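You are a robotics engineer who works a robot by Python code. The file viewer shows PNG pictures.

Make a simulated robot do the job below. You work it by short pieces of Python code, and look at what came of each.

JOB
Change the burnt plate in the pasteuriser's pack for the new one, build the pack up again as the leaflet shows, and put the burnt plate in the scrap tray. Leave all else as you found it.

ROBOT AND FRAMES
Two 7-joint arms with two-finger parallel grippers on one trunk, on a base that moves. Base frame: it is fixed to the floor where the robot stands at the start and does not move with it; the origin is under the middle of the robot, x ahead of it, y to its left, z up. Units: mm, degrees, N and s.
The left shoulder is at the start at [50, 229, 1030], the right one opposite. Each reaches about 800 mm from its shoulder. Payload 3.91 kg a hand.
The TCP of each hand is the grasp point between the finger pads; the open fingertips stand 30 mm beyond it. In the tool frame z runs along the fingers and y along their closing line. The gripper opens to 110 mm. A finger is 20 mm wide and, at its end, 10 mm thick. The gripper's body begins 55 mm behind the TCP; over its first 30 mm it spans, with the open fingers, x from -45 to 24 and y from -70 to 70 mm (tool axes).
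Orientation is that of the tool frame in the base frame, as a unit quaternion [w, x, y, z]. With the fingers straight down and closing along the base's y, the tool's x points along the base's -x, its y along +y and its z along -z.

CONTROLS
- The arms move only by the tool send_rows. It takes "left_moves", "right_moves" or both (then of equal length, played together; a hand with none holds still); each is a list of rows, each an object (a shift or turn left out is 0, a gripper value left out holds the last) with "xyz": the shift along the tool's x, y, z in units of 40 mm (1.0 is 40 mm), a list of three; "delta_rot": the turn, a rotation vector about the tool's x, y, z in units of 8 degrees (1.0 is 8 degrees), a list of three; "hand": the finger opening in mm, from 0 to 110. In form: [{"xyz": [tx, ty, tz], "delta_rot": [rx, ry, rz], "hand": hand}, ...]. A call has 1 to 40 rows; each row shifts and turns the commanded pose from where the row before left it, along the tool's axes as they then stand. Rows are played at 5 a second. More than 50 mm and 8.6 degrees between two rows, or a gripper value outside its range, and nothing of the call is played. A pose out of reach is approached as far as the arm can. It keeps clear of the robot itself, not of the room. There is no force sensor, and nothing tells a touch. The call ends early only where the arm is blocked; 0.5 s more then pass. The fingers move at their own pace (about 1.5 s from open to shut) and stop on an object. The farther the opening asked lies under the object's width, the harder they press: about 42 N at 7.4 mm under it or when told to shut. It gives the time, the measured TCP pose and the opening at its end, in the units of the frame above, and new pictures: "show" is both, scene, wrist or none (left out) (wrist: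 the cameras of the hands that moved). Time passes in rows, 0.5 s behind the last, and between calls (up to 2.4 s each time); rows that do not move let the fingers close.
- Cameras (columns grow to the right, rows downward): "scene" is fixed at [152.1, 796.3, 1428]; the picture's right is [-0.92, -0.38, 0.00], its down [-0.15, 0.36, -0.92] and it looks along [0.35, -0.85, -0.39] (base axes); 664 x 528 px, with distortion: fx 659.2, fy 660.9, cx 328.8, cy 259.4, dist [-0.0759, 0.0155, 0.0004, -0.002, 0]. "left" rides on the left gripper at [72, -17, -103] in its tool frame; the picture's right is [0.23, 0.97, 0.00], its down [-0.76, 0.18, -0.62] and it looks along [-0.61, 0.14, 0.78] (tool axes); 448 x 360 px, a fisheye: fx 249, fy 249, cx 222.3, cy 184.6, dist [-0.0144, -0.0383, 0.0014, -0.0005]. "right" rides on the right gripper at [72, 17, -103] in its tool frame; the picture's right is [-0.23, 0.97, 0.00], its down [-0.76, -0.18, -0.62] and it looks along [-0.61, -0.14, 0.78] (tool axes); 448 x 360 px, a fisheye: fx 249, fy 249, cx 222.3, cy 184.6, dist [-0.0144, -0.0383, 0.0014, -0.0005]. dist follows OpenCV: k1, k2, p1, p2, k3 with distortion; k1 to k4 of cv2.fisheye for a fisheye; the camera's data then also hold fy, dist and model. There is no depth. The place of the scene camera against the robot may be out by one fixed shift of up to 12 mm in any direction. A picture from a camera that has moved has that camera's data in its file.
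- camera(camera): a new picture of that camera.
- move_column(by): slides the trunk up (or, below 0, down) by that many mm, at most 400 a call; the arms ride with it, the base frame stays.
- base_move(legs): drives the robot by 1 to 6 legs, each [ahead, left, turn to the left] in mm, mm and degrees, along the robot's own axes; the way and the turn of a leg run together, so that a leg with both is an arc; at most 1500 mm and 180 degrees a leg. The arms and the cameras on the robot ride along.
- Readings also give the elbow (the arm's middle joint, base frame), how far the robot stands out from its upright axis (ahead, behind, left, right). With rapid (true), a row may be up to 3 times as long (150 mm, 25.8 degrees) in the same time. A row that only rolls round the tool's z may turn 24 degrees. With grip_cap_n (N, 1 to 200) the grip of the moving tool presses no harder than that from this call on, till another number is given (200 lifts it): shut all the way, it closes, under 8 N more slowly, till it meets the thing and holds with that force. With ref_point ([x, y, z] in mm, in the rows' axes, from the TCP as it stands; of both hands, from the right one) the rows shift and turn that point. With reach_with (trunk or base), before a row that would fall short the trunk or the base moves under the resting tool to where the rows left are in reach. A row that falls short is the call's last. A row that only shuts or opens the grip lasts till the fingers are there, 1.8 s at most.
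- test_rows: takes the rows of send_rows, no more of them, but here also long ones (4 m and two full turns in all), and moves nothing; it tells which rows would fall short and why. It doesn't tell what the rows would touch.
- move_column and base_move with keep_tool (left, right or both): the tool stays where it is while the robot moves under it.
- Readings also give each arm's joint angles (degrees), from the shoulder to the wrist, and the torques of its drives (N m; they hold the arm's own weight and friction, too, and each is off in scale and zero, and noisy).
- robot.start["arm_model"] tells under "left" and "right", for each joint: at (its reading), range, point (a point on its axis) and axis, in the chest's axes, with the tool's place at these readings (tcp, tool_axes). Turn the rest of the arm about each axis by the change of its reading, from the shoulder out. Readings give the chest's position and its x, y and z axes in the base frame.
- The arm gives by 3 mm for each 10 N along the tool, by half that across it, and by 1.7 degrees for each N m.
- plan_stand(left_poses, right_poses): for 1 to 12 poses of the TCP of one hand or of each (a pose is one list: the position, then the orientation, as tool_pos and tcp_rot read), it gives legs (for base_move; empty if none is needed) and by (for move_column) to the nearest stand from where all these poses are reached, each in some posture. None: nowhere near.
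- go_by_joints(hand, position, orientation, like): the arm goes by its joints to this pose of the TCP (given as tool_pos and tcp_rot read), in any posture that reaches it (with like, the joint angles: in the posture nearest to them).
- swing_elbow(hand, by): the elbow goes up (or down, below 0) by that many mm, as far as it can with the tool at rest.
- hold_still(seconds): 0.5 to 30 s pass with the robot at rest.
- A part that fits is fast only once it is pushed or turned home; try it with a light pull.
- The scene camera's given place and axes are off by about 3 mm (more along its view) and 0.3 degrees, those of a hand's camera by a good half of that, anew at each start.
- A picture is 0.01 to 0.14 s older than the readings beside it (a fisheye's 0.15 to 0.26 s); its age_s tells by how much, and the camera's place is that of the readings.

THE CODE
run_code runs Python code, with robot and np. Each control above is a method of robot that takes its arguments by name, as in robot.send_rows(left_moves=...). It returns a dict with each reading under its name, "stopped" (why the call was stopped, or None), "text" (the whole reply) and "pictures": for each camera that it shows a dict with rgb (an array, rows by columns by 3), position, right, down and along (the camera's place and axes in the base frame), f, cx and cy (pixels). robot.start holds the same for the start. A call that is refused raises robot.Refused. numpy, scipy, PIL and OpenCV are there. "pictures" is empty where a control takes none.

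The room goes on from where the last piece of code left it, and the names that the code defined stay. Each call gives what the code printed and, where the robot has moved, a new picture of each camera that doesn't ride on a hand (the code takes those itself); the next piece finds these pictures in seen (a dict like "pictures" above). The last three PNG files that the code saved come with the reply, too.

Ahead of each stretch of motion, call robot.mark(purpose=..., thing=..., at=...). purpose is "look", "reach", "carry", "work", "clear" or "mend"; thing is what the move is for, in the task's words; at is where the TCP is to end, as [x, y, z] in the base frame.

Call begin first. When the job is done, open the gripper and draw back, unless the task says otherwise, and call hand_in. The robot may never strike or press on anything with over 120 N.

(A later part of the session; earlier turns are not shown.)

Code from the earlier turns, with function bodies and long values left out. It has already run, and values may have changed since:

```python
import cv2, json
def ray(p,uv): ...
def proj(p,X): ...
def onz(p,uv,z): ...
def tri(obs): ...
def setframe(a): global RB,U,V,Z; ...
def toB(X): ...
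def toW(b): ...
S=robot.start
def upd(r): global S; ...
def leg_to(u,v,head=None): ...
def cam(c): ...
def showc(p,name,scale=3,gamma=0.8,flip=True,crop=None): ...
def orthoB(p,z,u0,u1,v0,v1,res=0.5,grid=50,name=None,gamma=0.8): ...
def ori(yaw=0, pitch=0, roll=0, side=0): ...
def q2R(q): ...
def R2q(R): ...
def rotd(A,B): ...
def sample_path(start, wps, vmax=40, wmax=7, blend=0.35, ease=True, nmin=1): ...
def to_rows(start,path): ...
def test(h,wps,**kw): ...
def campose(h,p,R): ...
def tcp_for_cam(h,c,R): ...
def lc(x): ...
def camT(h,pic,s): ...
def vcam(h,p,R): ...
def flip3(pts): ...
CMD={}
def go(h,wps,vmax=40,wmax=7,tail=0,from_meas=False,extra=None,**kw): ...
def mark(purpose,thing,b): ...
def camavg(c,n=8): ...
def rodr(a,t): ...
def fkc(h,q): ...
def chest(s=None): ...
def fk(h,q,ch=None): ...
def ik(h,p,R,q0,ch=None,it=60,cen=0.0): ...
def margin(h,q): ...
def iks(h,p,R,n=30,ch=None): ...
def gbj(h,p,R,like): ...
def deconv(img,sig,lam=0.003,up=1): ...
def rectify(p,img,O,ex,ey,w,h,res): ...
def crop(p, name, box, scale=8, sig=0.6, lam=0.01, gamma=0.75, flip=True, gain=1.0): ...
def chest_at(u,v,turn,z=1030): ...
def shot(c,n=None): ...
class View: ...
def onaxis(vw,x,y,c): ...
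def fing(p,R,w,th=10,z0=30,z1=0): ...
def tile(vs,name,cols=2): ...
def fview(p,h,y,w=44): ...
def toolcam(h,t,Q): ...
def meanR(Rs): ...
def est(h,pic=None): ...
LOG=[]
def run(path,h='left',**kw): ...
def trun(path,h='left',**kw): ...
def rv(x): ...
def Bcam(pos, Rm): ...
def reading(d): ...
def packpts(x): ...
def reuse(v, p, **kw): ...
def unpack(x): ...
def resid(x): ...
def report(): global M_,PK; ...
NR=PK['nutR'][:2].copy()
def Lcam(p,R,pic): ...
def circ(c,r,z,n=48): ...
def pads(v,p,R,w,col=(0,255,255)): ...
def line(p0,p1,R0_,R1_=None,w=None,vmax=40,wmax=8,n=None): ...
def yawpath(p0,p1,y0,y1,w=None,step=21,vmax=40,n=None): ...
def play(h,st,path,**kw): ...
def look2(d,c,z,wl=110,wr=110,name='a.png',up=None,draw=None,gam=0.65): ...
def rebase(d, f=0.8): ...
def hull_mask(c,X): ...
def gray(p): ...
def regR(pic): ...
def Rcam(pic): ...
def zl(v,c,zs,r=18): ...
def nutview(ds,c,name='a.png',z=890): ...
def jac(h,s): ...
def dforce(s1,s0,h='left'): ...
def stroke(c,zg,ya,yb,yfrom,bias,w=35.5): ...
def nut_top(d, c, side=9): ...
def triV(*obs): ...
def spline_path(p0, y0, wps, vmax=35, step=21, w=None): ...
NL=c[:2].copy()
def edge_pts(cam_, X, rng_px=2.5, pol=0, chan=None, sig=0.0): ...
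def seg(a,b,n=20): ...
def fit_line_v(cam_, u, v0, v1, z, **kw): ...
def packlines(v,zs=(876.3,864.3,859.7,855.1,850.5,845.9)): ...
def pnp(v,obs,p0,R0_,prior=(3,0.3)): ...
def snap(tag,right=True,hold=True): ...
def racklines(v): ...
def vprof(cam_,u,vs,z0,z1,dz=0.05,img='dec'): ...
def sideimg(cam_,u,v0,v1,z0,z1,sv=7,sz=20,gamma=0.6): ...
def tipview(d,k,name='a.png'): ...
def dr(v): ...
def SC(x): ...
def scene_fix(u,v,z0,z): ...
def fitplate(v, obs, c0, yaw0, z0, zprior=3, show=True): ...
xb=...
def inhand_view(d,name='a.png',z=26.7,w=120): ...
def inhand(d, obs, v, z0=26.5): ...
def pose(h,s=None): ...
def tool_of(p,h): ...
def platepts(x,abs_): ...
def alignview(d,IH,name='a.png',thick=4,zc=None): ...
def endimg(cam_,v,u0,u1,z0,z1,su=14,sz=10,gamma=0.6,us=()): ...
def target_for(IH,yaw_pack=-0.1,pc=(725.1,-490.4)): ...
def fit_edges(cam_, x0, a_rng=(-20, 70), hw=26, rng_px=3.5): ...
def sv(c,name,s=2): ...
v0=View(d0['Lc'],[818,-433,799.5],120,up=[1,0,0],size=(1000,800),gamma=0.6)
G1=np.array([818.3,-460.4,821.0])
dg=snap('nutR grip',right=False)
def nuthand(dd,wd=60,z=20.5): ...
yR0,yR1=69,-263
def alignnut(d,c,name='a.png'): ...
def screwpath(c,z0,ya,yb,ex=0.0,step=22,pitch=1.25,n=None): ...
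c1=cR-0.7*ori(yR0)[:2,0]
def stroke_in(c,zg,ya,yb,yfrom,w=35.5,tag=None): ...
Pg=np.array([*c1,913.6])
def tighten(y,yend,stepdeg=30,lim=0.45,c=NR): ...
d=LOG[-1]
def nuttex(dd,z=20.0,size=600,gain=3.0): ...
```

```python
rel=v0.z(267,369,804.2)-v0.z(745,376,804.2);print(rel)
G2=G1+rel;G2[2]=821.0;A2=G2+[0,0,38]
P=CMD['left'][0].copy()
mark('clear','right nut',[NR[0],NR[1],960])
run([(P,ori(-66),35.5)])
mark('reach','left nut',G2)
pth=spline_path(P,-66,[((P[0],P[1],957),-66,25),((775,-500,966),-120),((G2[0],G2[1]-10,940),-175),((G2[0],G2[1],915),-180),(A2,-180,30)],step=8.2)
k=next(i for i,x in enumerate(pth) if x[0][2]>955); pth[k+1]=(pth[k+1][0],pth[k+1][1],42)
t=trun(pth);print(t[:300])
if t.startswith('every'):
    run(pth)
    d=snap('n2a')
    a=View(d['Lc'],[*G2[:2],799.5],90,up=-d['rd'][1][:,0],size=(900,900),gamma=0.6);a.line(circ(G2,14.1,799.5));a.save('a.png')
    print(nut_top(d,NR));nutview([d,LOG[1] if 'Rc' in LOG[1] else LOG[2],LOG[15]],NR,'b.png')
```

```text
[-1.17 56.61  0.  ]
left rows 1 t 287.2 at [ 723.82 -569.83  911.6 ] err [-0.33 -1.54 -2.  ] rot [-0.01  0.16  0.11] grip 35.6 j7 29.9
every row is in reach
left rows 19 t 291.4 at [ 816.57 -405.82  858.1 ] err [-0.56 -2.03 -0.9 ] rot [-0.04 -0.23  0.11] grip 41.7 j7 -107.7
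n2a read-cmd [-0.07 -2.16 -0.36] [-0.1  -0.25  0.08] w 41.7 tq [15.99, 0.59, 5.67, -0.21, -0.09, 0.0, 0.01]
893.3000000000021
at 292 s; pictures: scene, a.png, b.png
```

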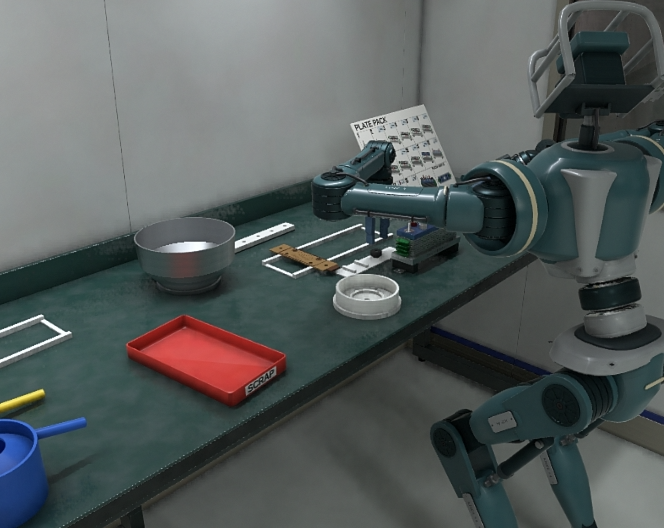

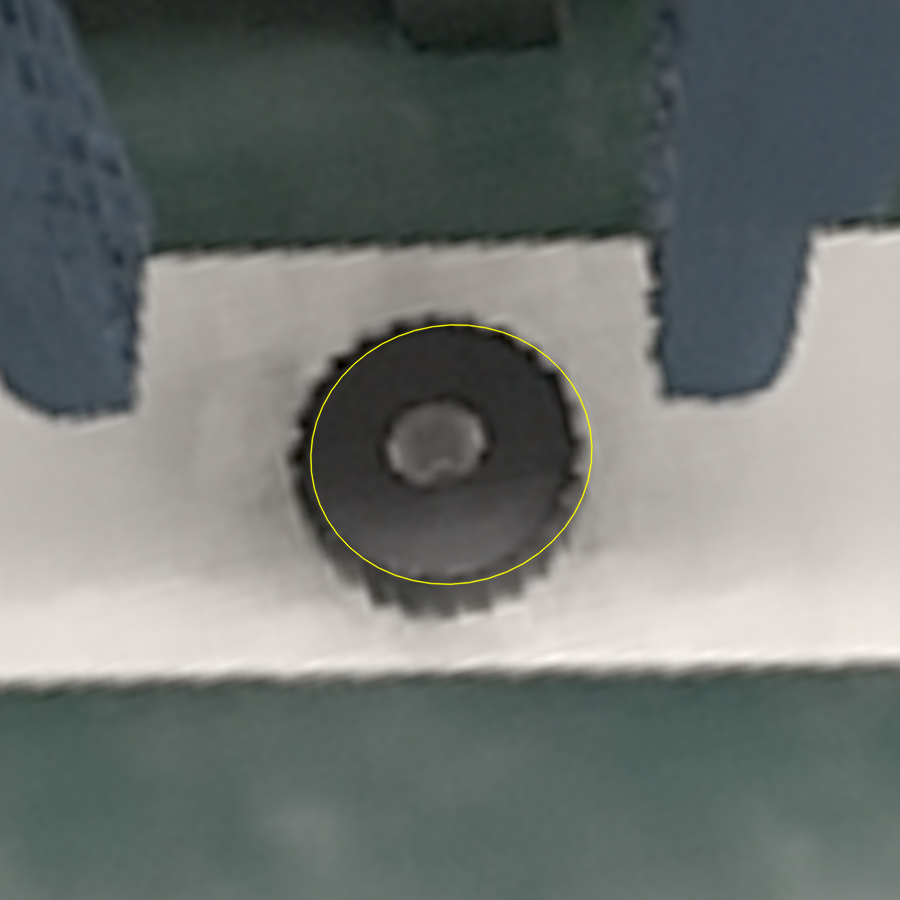

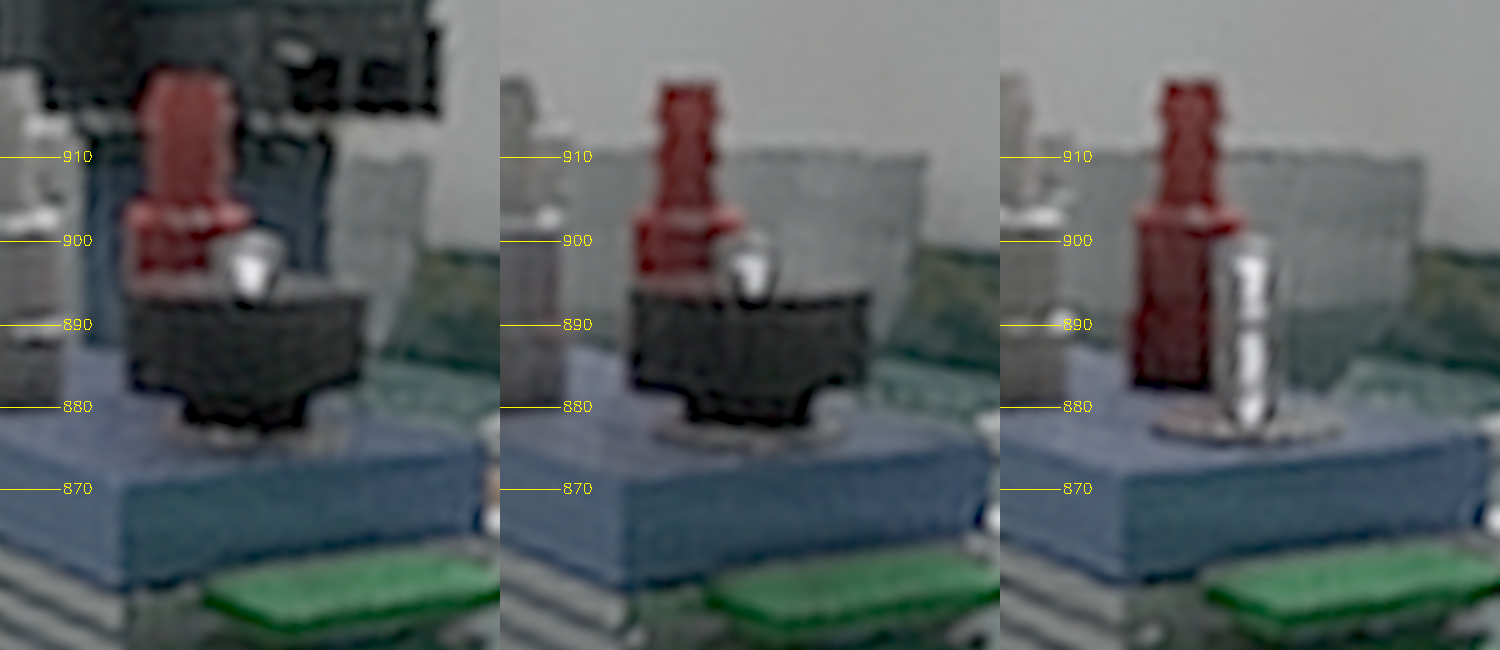

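```python
n_=a.z(437,442,799.5);dl=n_[:2]-d['rd'][0][:2];print(n_,dl)
G2=np.array([*(A2[:2]+dl+[0.2,-0.2]),821.0])
run(line(A2,G2,ori(-180),vmax=22)+[(G2,ori(-180),None),(G2,ori(-180),0)])
dg2=snap('nutL grip',right=False)
tile([nuthand(dg2),nuthand(dg)],'a.png',2)
yL0,yL1=77,-253
H2=np.array([NL[0]+0.1,NL[1],946.])-np.array([0.4,-1.9,0])
pth=spline_path(G2,-180,[((G2[0],G2[1],885),-180,28),((800,-400,945),-110),((760,-402,966),-15),((H2[0],H2[1],964),58),(H2,yL0,12)],step=18)
print(len(pth));print(trun(pth+yawpath(H2,H2-[0,0,28],yL0,yL0,n=2)+yawpath(H2-[0,0,28],H2-[0,0,28],yL0,yL1,step=23),rapid=True)[:800])
```

```text
[ 816.21 -405.1   799.5 ] [-0.85  0.85]
left rows 5 t 293.5 at [ 816.8  -404.13  821.  ] err [ 0.32 -1.    0.  ] rot [-0.04 -0.23  0.11] grip 28.0 j7 -107.8
nutL grip read-cmd [ 1.14 -1.38  0.32] [-0.08 -0.27  0.12] w 28.0 tq [15.53, 0.05, 5.65, 0.16, -0.07, 0.06, -0.02]
19
every row is in reach
at 294 s; pictures: scene, a.png
```

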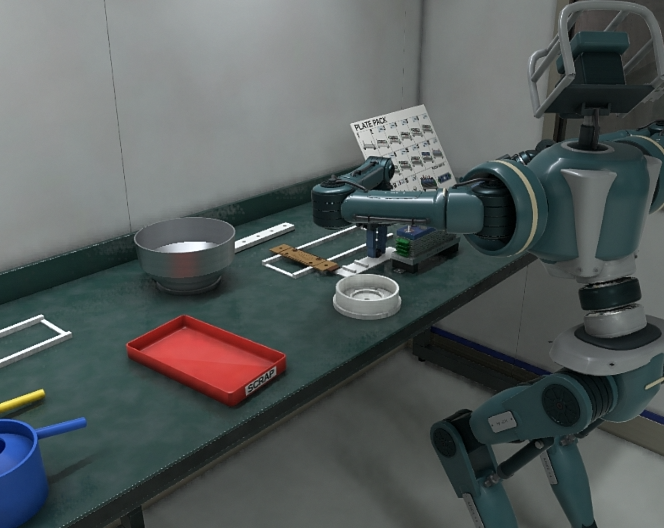

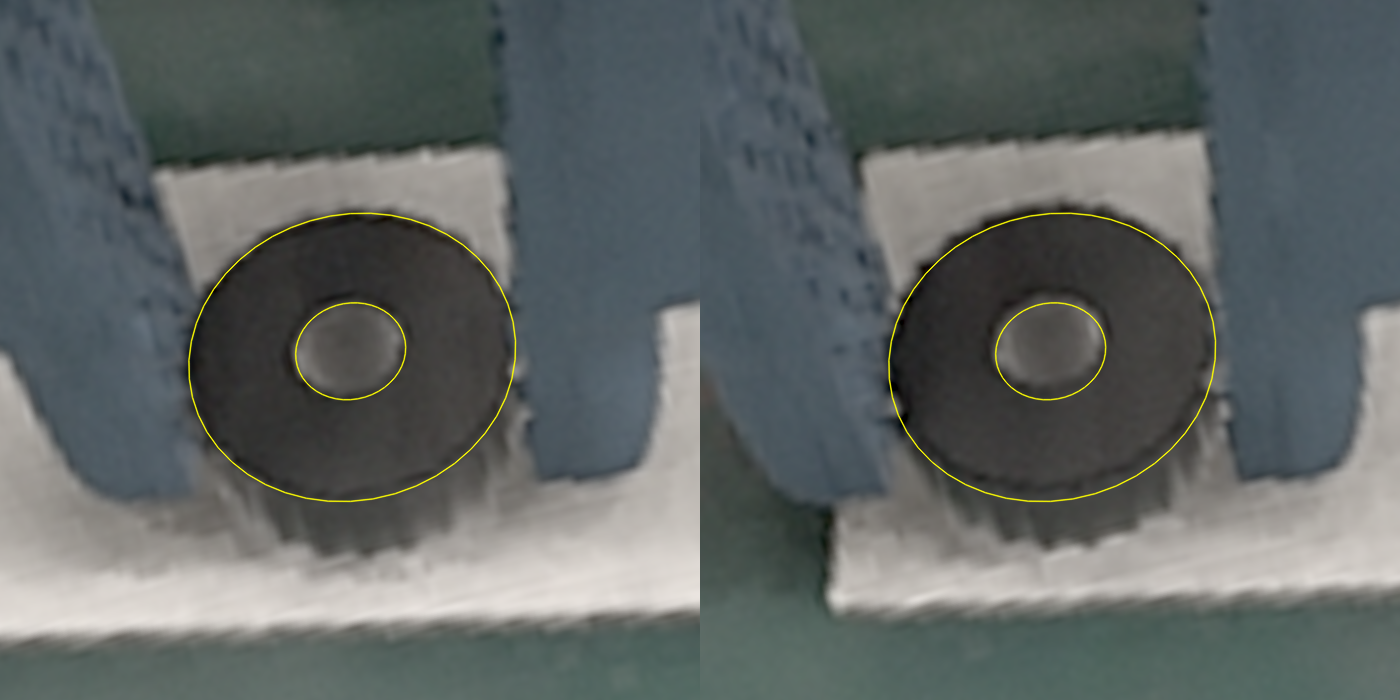

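```python
mark('carry','left nut',[NL[0],NL[1],918.5])
run(pth,rapid=True)
d=snap('nutL above rod')
a,b=alignnut(d,NL)
```

```text
left rows 19 t 298.3 at [ 724.17 -409.24  945.9 ] err [-0.2  -1.02 -0.1 ] rot [-0.15 -0.21 -0.02] grip 28.0 j7 163.7
nutL above rod read-cmd [-0.57 -2.16  0.6 ] [-0.15 -0.29  0.13] w 28.0 tq [12.71, -2.18, 4.62, -2.15, -0.14, 0.04, -0.08]
at 299 s; pictures: scene, a.png
```

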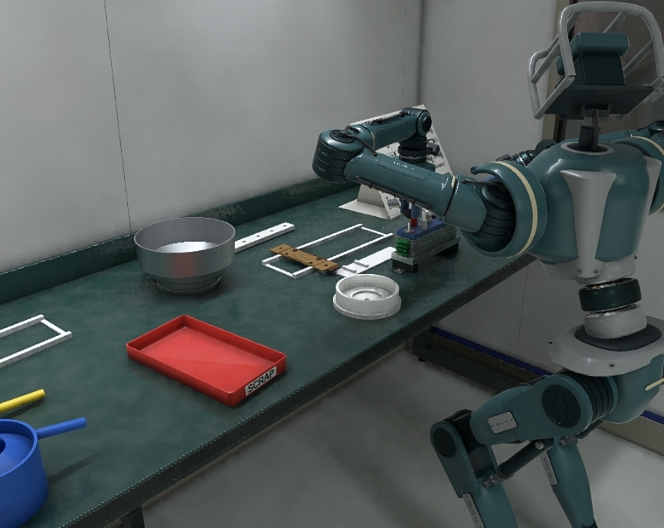

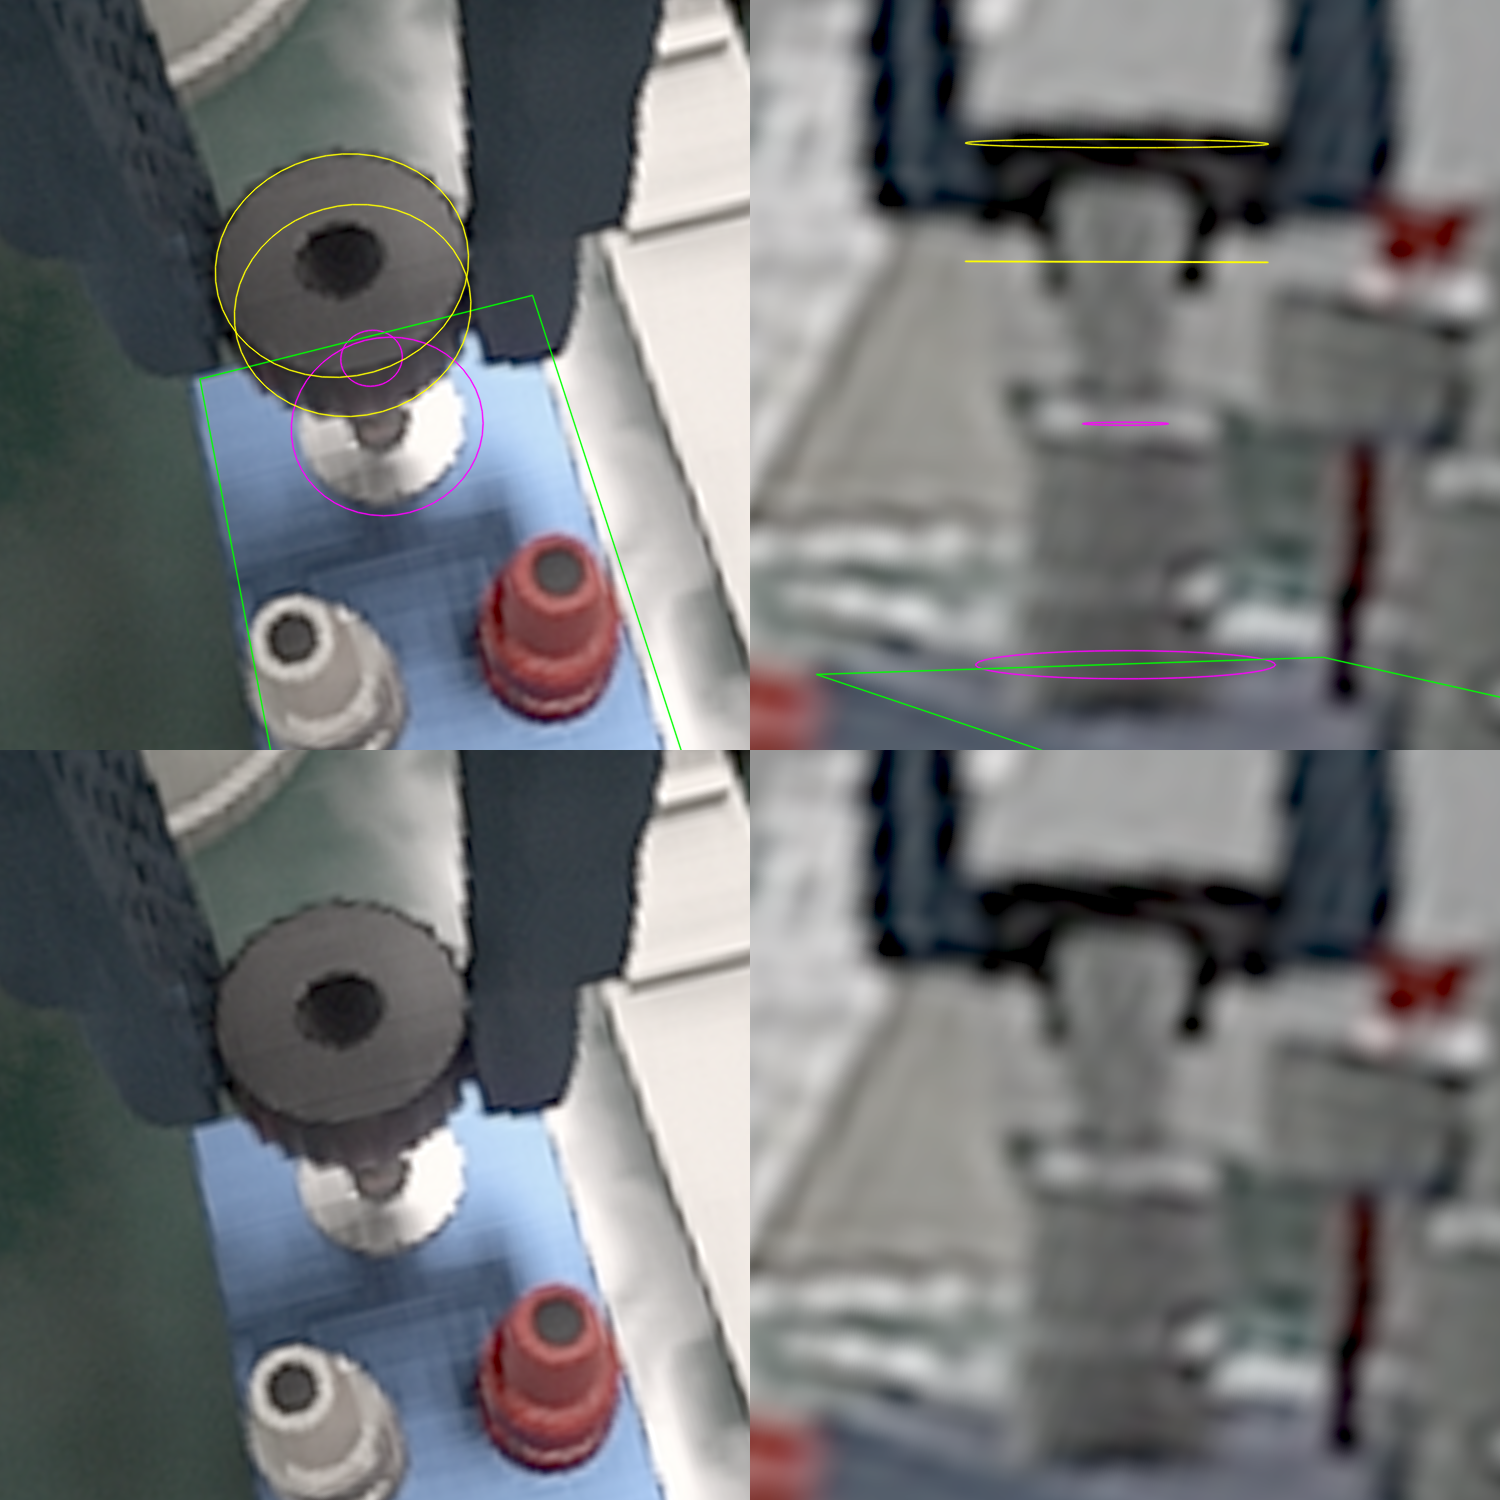

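```python
p,R=d['rd']
n_=a.z(340,259,p[2]-20.5);r_=a.z(381,423,878);dl=(r_-n_)[:2];print(n_,r_,dl)
assert np.linalg.norm(dl)<1.5
cL=H2[:2]+dl
s0=S
Q1=np.array([*cL,931.]);Q2=np.array([*cL,917.8])
run(line(H2,Q1,ori(yL0),n=4))
f=dforce(S,s0);print(f)
if abs(f[2])<9 and not S['stopped']:
    run(line(Q1,Q2,ori(yL0),n=4));print(dforce(S,s0))
d=snap('nutL on rod');print(dforce(S,s0))
dR=[x for x in LOG if x['tag']=='nutR on rod'][0]
tile([nuthand(d,70),nuthand(dR,70)],'a.png',2)
```

```text
[ 723.76 -409.78  926.1 ] [ 723.96 -409.9   878.  ] [ 0.2  -0.12]
left rows 4 t 299.8 at [ 724.39 -410.12  930.9 ] err [-0.18 -1.77 -0.1 ] rot [-0.04 -0.41 -0.02] grip 28.0 j7 163.8
[-1.39 -0.2   0.6 ]
left rows 4 t 300.9 at [ 725.26 -408.73  918.6 ] err [ 0.69 -0.38  0.8 ] rot [-0.19 -0.36  0.14] grip 28.0 j7 164.1
[-0.26  1.32  2.59]
nutL on rod read-cmd [ 0.23 -0.92  0.67] [-0.15 -0.39  0.12] w 28.0 tq [14.04, -1.43, 5.34, -1.99, -0.34, 0.33, -0.04]
[-0.19  1.39  3.79]
at 301 s; pictures: scene, a.png
```

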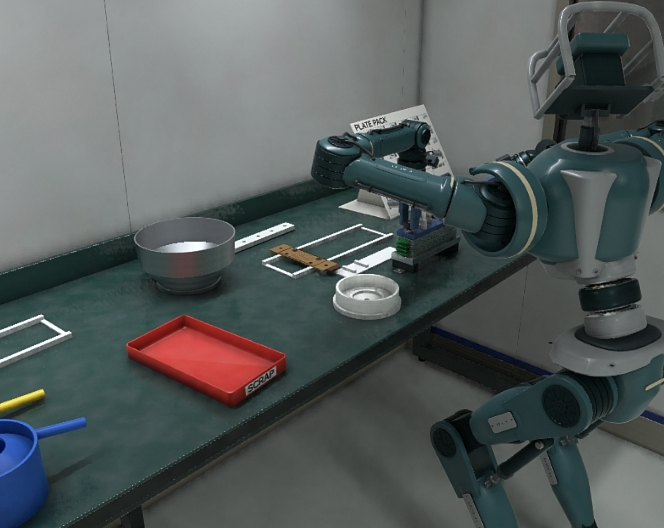

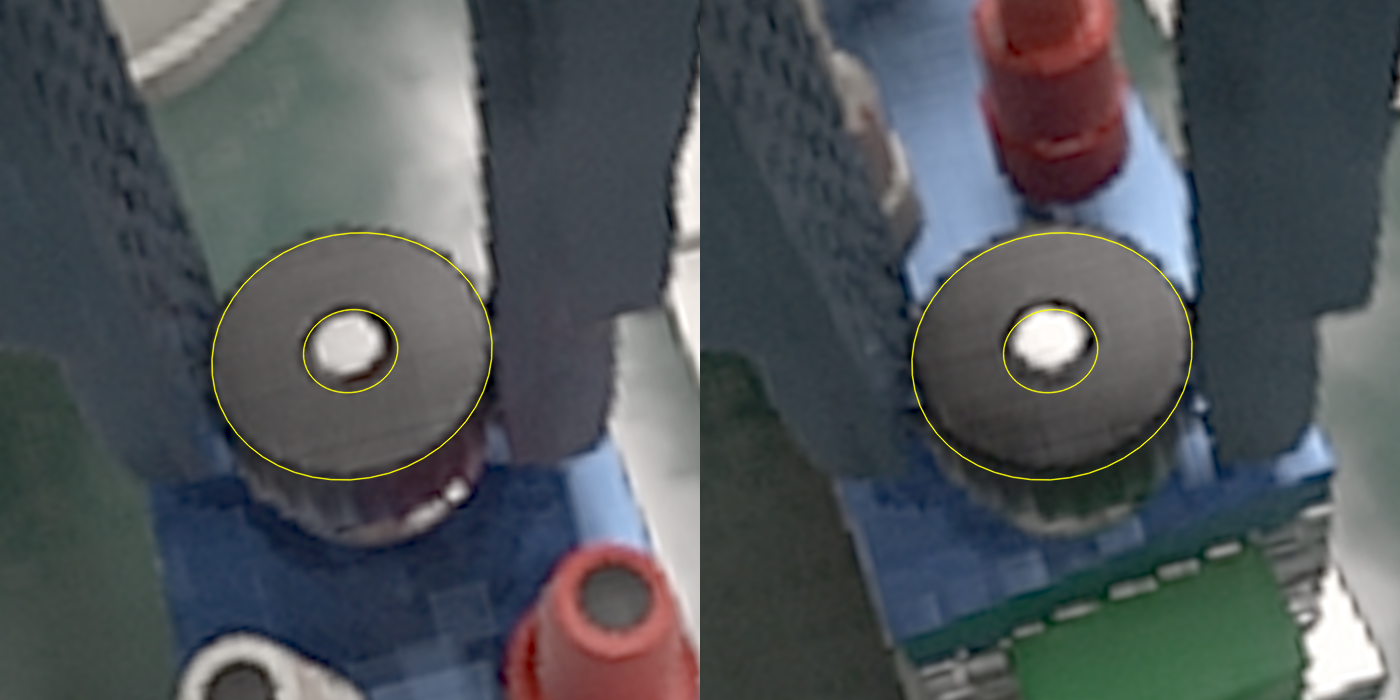

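```python
c2=cL-0.4*ori(yL0)[:2,0]
mark('work','left nut',[NL[0],NL[1],917.5])
run([(np.array([*cL,917.1]),ori(yL0),None)]+screwpath(c2,917.1,yL0,yL1,ex=0.4),rapid=True)
d=snap('L in 1');print(dforce(S,s0))
dR=[x for x in LOG if x['tag']=='R in 1'][0]
tile([nuthand(d,70),nuthand(dR,70)],'a.png',2)
nutview([d,LOG[-2],LOG[20],LOG[16]] if 'Rc' in LOG[16] and 'Rc' in LOG[20] else [d,LOG[-2]],NL,'b.png')
```

```text
left rows 18 t 305.4 at [ 723.89 -409.35  918.1 ] err [-0.89 -1.01  2.15] rot [-0.17 -0.32  0.41] grip 28.0 j7 -163.7
L in 1 read-cmd [-1.06 -1.06  1.93] [-0.15 -0.33  0.38] w 28.0 tq [12.83, -0.98, 4.3, -0.92, -0.23, 0.46, -0.08]
[-1.99  2.99  0.82]
at 306 s; pictures: scene, a.png, b.png
```

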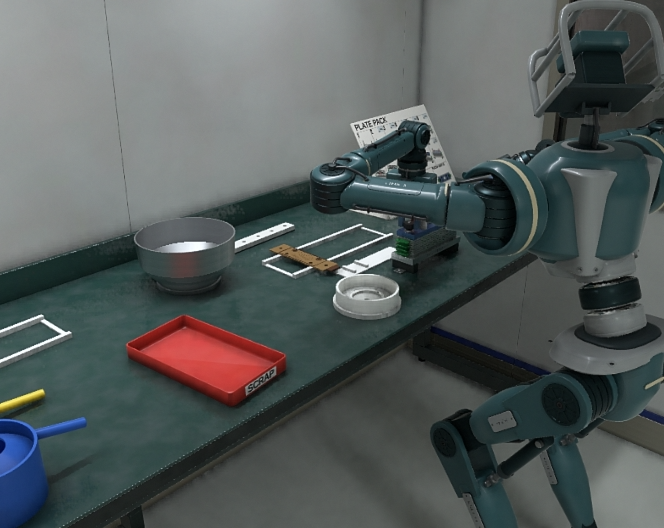

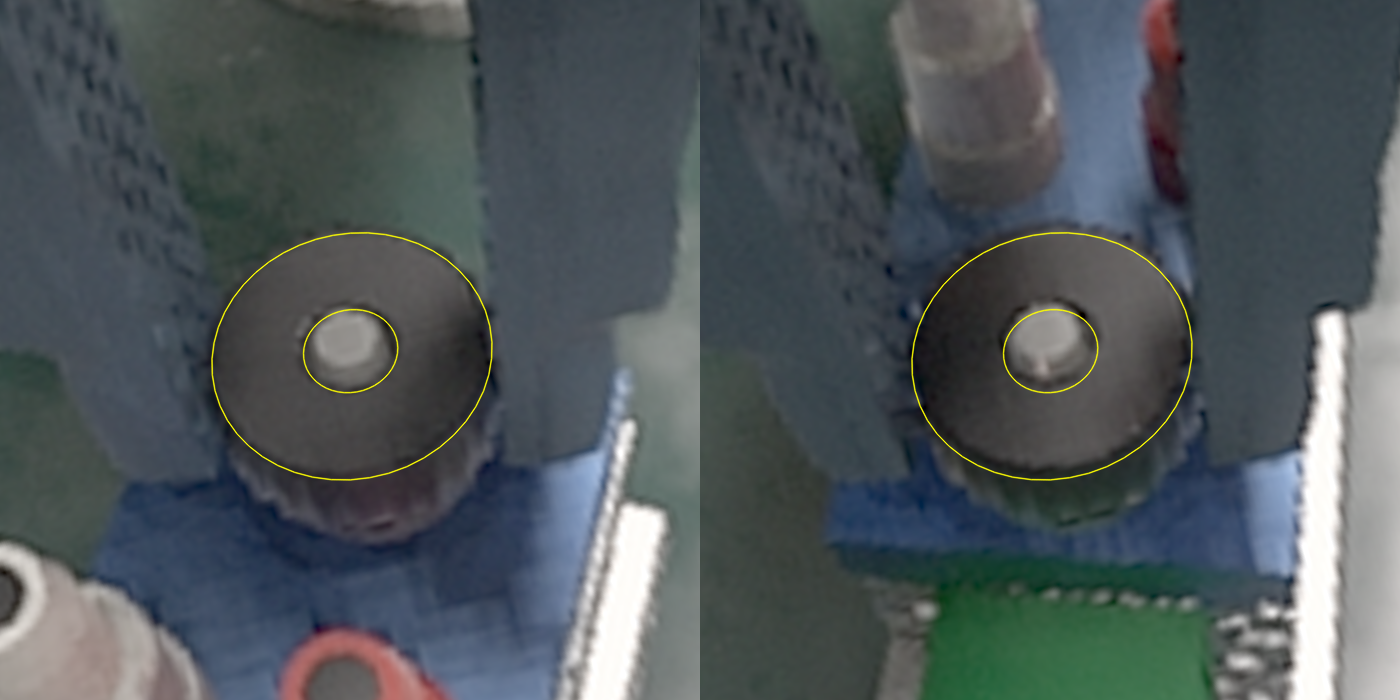

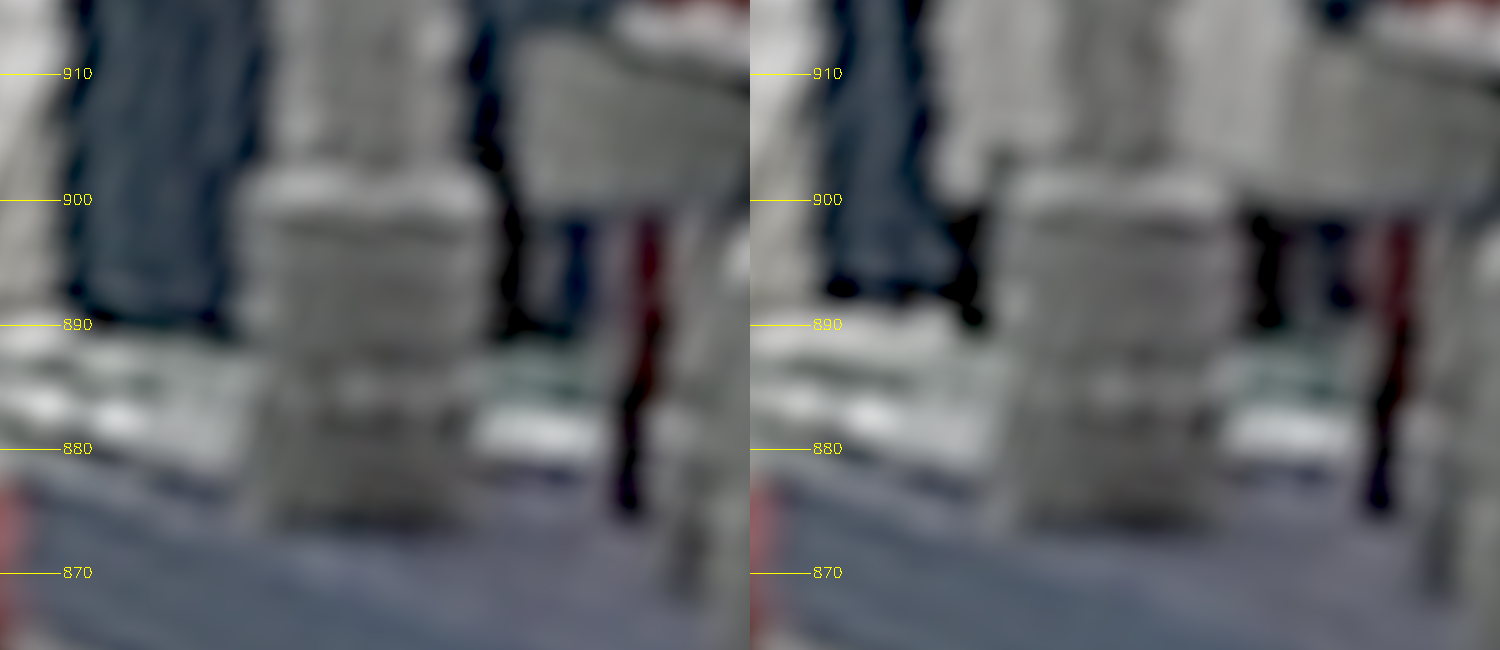

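```python
c2b=c2+[0,-0.3];print(c2b)
ok=stroke_in(c2b,916.4,yL0,yL1,yL1)
d=snap('L in 2',hold=False)
if ok and abs(S['left_joint torques'][6])<0.3:
    ok=stroke_in(c2b,915.3,yL0,yL1,yL1)
    d=snap('L in 3',hold=False)
by=lambda t:[x for x in LOG if x['tag']==t][-1]
tile([nuthand(by(t),60) for t in ('L in 2','L in 3','R in 2','R in 3')],'a.png',2)
```

```text
[ 724.66 -408.26]
left rows 19 t 310.6 at [ 724.88 -409.72  915.7 ] err [ 0.22 -1.47 -0.7 ] rot [-0.3  -0.16  0.29] grip 28.2 j7 164.3
left rows 18 t 314.5 at [ 722.86 -408.88  916.1 ] err [-1.8  -0.62  0.39] rot [-0.41 -0.23 -0.08] grip 27.8 j7 -163.3
force [-1.16  1.95  1.66] tq7 -0.08
L in 2 read-cmd [-1.59 -1.38  0.48] [-0.38 -0.23 -0.13] w 27.8 tq [13.39, -0.82, 5.15, -0.7, -0.28, 0.07, -0.08]
left rows 19 t 319.3 at [ 725.13 -409.53  915.2 ] err [ 0.47 -1.27 -0.1 ] rot [-0.36 -0.06 -0.02] grip 27.8 j7 164.4
left rows 18 t 323.3 at [ 724.38 -408.1   913.3 ] err [-0.28  0.16 -1.31] rot [-0.25 -0.24  0.57] grip 27.8 j7 -163.8
force [1.49 1.28 4.52] tq7 -0.05
L in 3 read-cmd [-0.47 -0.78 -1.22] [-0.26 -0.23  0.5 ] w 27.8 tq [14.54, -0.07, 6.05, -1.73, -0.47, 0.33, -0.05]
at 323 s; pictures: scene, a.png
```

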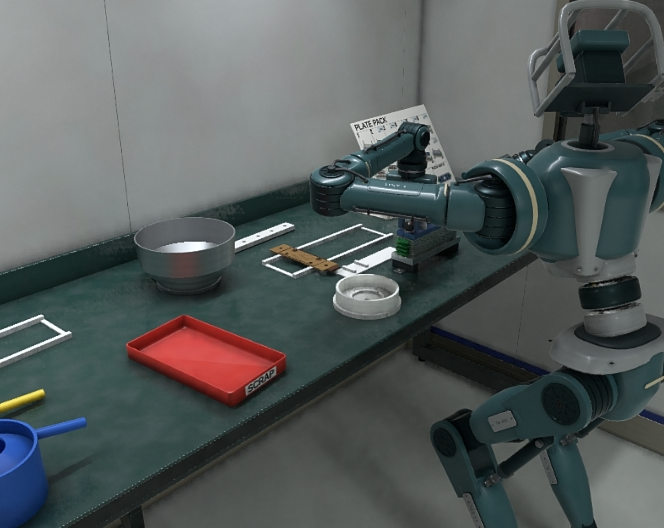

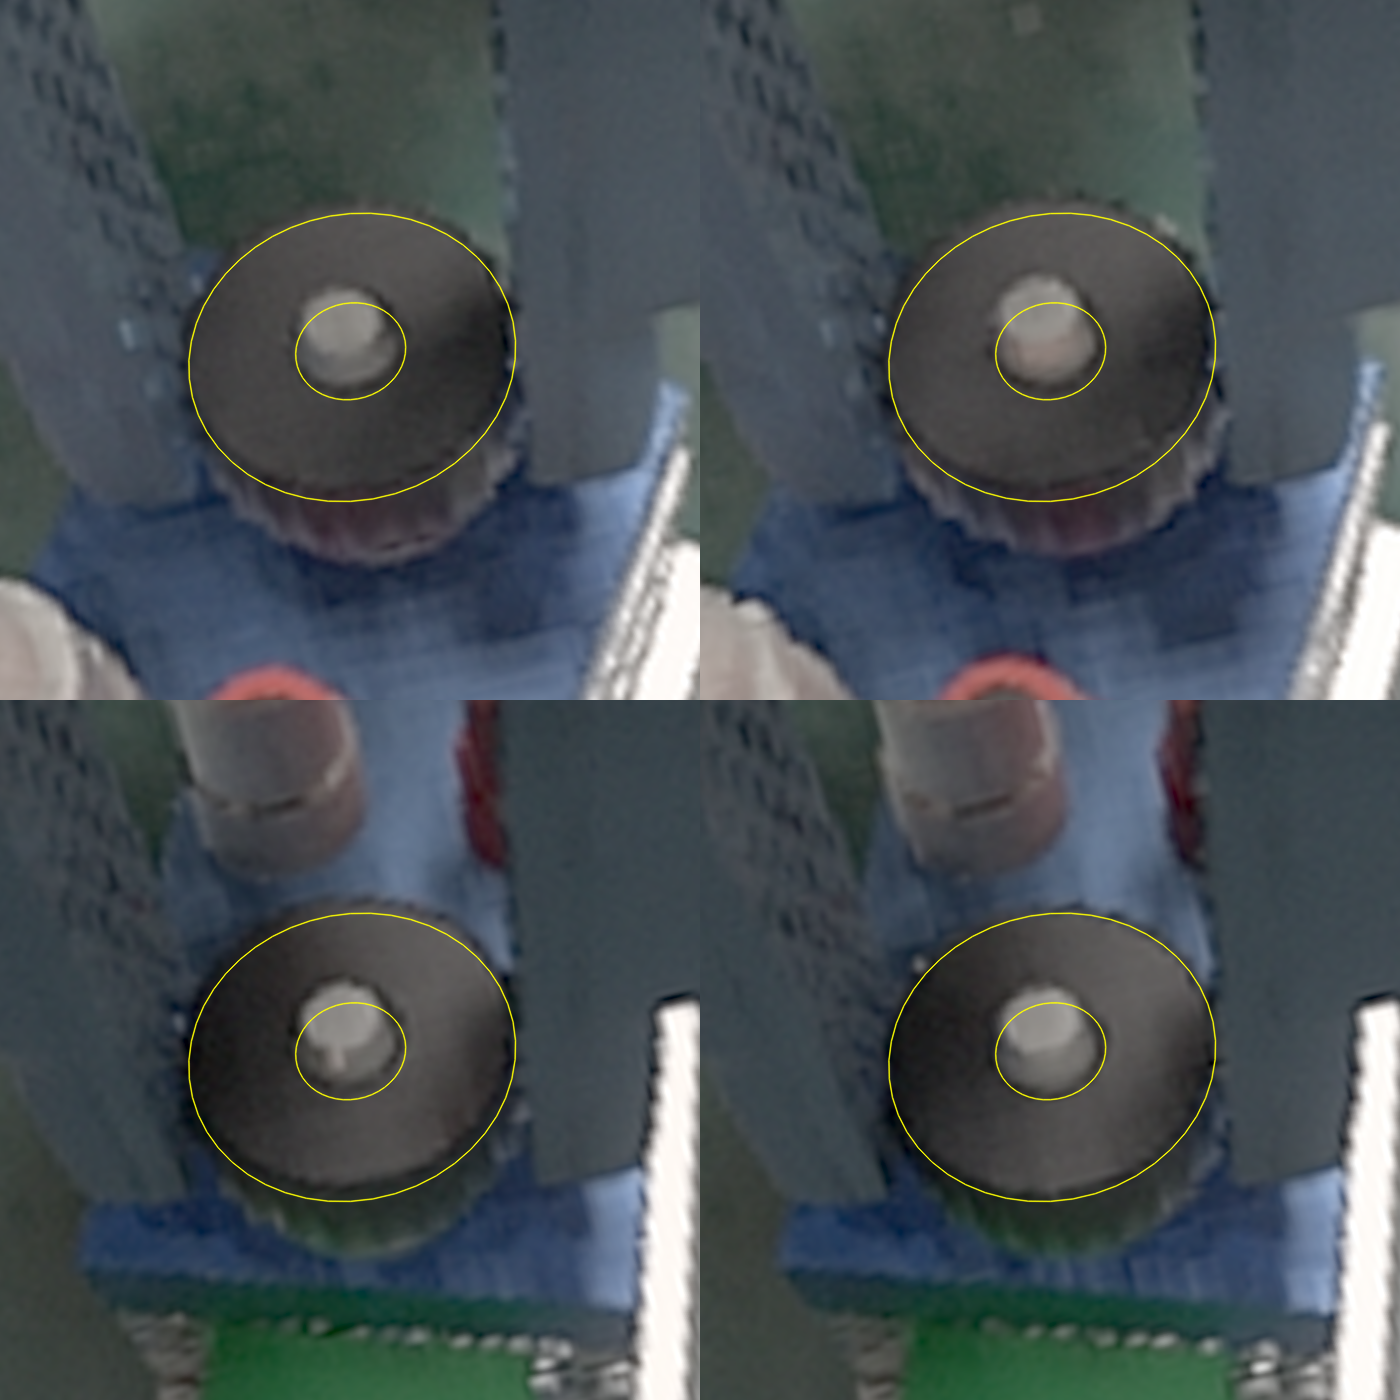

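```python
ok=stroke_in(c2b,914.3,yL0,yL1,yL1)
d=snap('L in 4',hold=False)
if ok and abs(S['left_joint torques'][6])<0.35:
    Pg=np.array([*c2b,913.5])
    run([(Pg,ori(yL1),35.5),(Pg,ori(yL1),None)]+yawpath(Pg,Pg,yL1,yL0,step=23)+[(Pg,ori(yL0),0)])
    run(yawpath(Pg,Pg,yL0,yL0-95,step=20));snap('L 1415',hold=False)
    yy=yL0-95
    if abs(S['left_joint torques'][6])<0.5:
        yy=tighten(yy,yy-66,stepdeg=33,lim=0.5,c=NL)
    print(yy)
tile([nuthand(x,60) for x in LOG[-4:]],'a.png',2)
```

```text
left rows 19 t 328.0 at [ 724.43 -409.36  915.6 ] err [-0.23 -1.1   1.3 ] rot [ 0.    0.   -0.12] grip 27.8 j7 164.5
left rows 18 t 332.0 at [ 724.84 -409.31  914.3 ] err [ 0.18 -1.06  0.69] rot [-0.09 -0.4   0.16] grip 27.8 j7 -163.5
force [-1.03  0.93  1.36] tq7 -0.2
L in 4 read-cmd [-0.38 -1.21  0.23] [-0.06 -0.35  0.15] w 27.8 tq [12.79, -1.24, 5.15, -1.06, -0.44, 0.28, -0.2]
left rows 19 t 336.7 at [ 724.57 -409.73  913.8 ] err [-0.09 -1.48  0.3 ] rot [-0.26 -0.01  0.14] grip 28.3 j7 164.3
left rows 6 t 338.3 at [ 725.12 -412.09  913.2 ] err [ 0.46 -3.83 -0.3 ] rot [-0.15 -0.07  0.24] grip 28.0 j7 70.1
L 1415 read-cmd [ 0.76 -3.23  0.34] [-0.18 -0.08  0.19] w 28.0 tq [12.64, -0.23, 4.68, -0.55, 0.23, -0.23, -0.17]
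left rows 3 t 339.3 at [ 723.89 -411.37  914.1 ] err [-0.77 -3.11  0.6 ] rot [ 0.19 -0.13 -0.94] grip 28.3 j7 38.5
tight -51 read-cmd [ 0.7  -2.44  0.71] [ 0.13 -0.16 -0.95] w 28.3 tq [14.16, -0.76, 4.14, -1.03, 0.04, -0.66, -0.61]
  yaw -51 tq7 -0.61 lag -0.94 w 28.3 top 898.4
-51
at 339 s; pictures: scene, a.png
```

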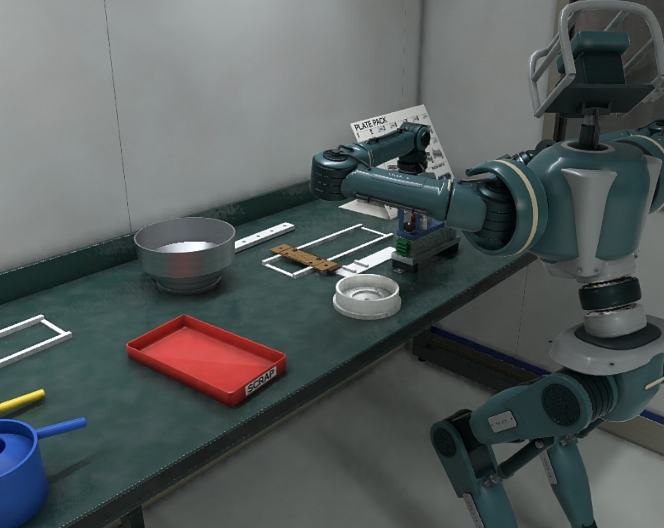

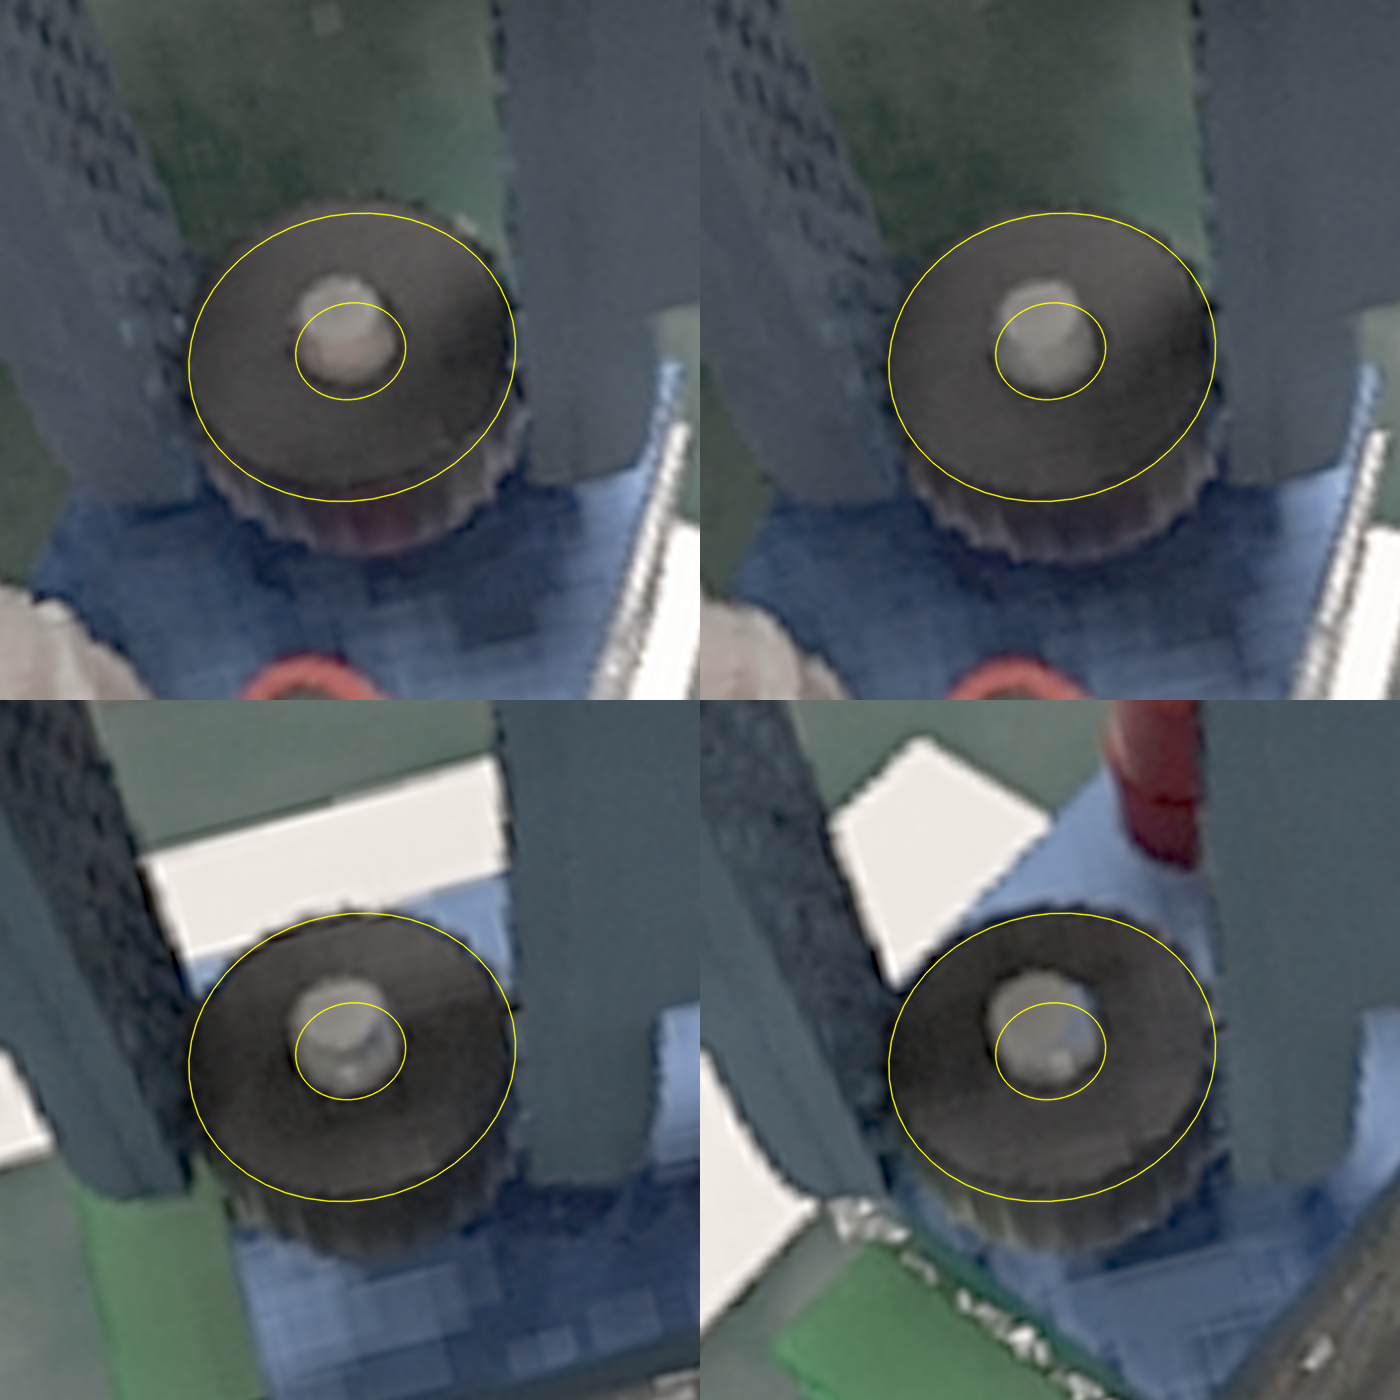

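```python
yy=tighten(-51,-66,stepdeg=15,lim=0.35,c=NL)
tile([nuthand(x,50) for x in LOG[-2:]],'a.png',2)
print(xb)
```

```text
left rows 3 t 340.2 at [ 723.6  -411.16  914.2 ] err [-1.06 -2.9   0.7 ] rot [ 0.07  0.25 -0.53] grip 28.5 j7 23.4
tight -66 read-cmd [ 0.13 -2.75  0.55] [ 0.07  0.28 -0.59] w 28.5 tq [13.02, -1.14, 4.49, -1.19, -0.46, -0.3, -0.43]
  yaw -66 tq7 -0.43 lag -0.53 w 28.5 top 898.5
[ 937.7  -262.77  796.24  179.45]
at 340 s; pictures: scene, a.png
```

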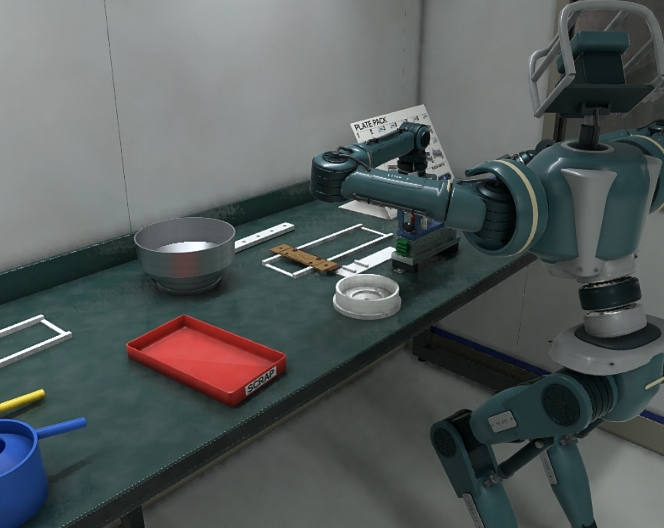

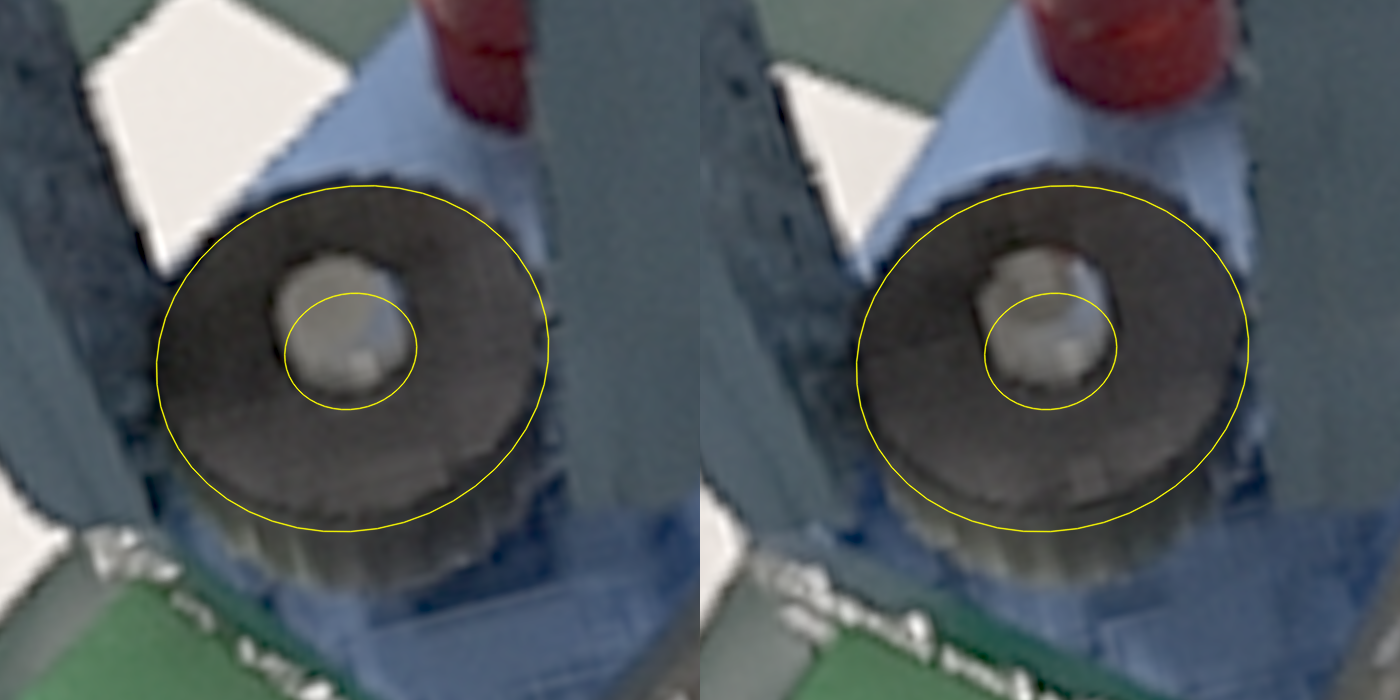

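```python
P=CMD['left'][0].copy()
offb=np.array([0.3,-1.9,0])
GB=np.array([933.5,-262.8,822.5])-offb;AB=GB+[0,0,36]
yB=-0.5
toB_=spline_path(P,-66,[((P[0],P[1],944),-66,22),((800,-355,950),-42),((900,-282,915),-8),((GB[0],GB[1],885),yB),(AB,yB,25)],step=8.2,vmax=40)
k=next(i for i,x in enumerate(toB_) if x[0][2]>943); toB_[k+1]=(toB_[k+1][0],toB_[k+1][1],64)
print(len(toB_),trun(toB_)[:400])
TT=np.array([731,199.5,816.5])-offb;AT=TT+[0,0,42]
carry=spline_path(GB,yB,[((GB[0],GB[1],862),yB,20),((880,-225,892),0),((790,-80,900),3),((738,130,895),7),(AT,7,30)],step=8.2,vmax=40)
print(len(carry))
big=[toB_[i] for i in range(1,len(toB_),2)]+[(GB,ori(yB),None)]+carry+[(TT,ori(7),None)]
print(len(big),trun(big)[:1200])
```

```text
12 every row is in reach
18
26 every row is in reach
at 340 s; pictures: scene
```

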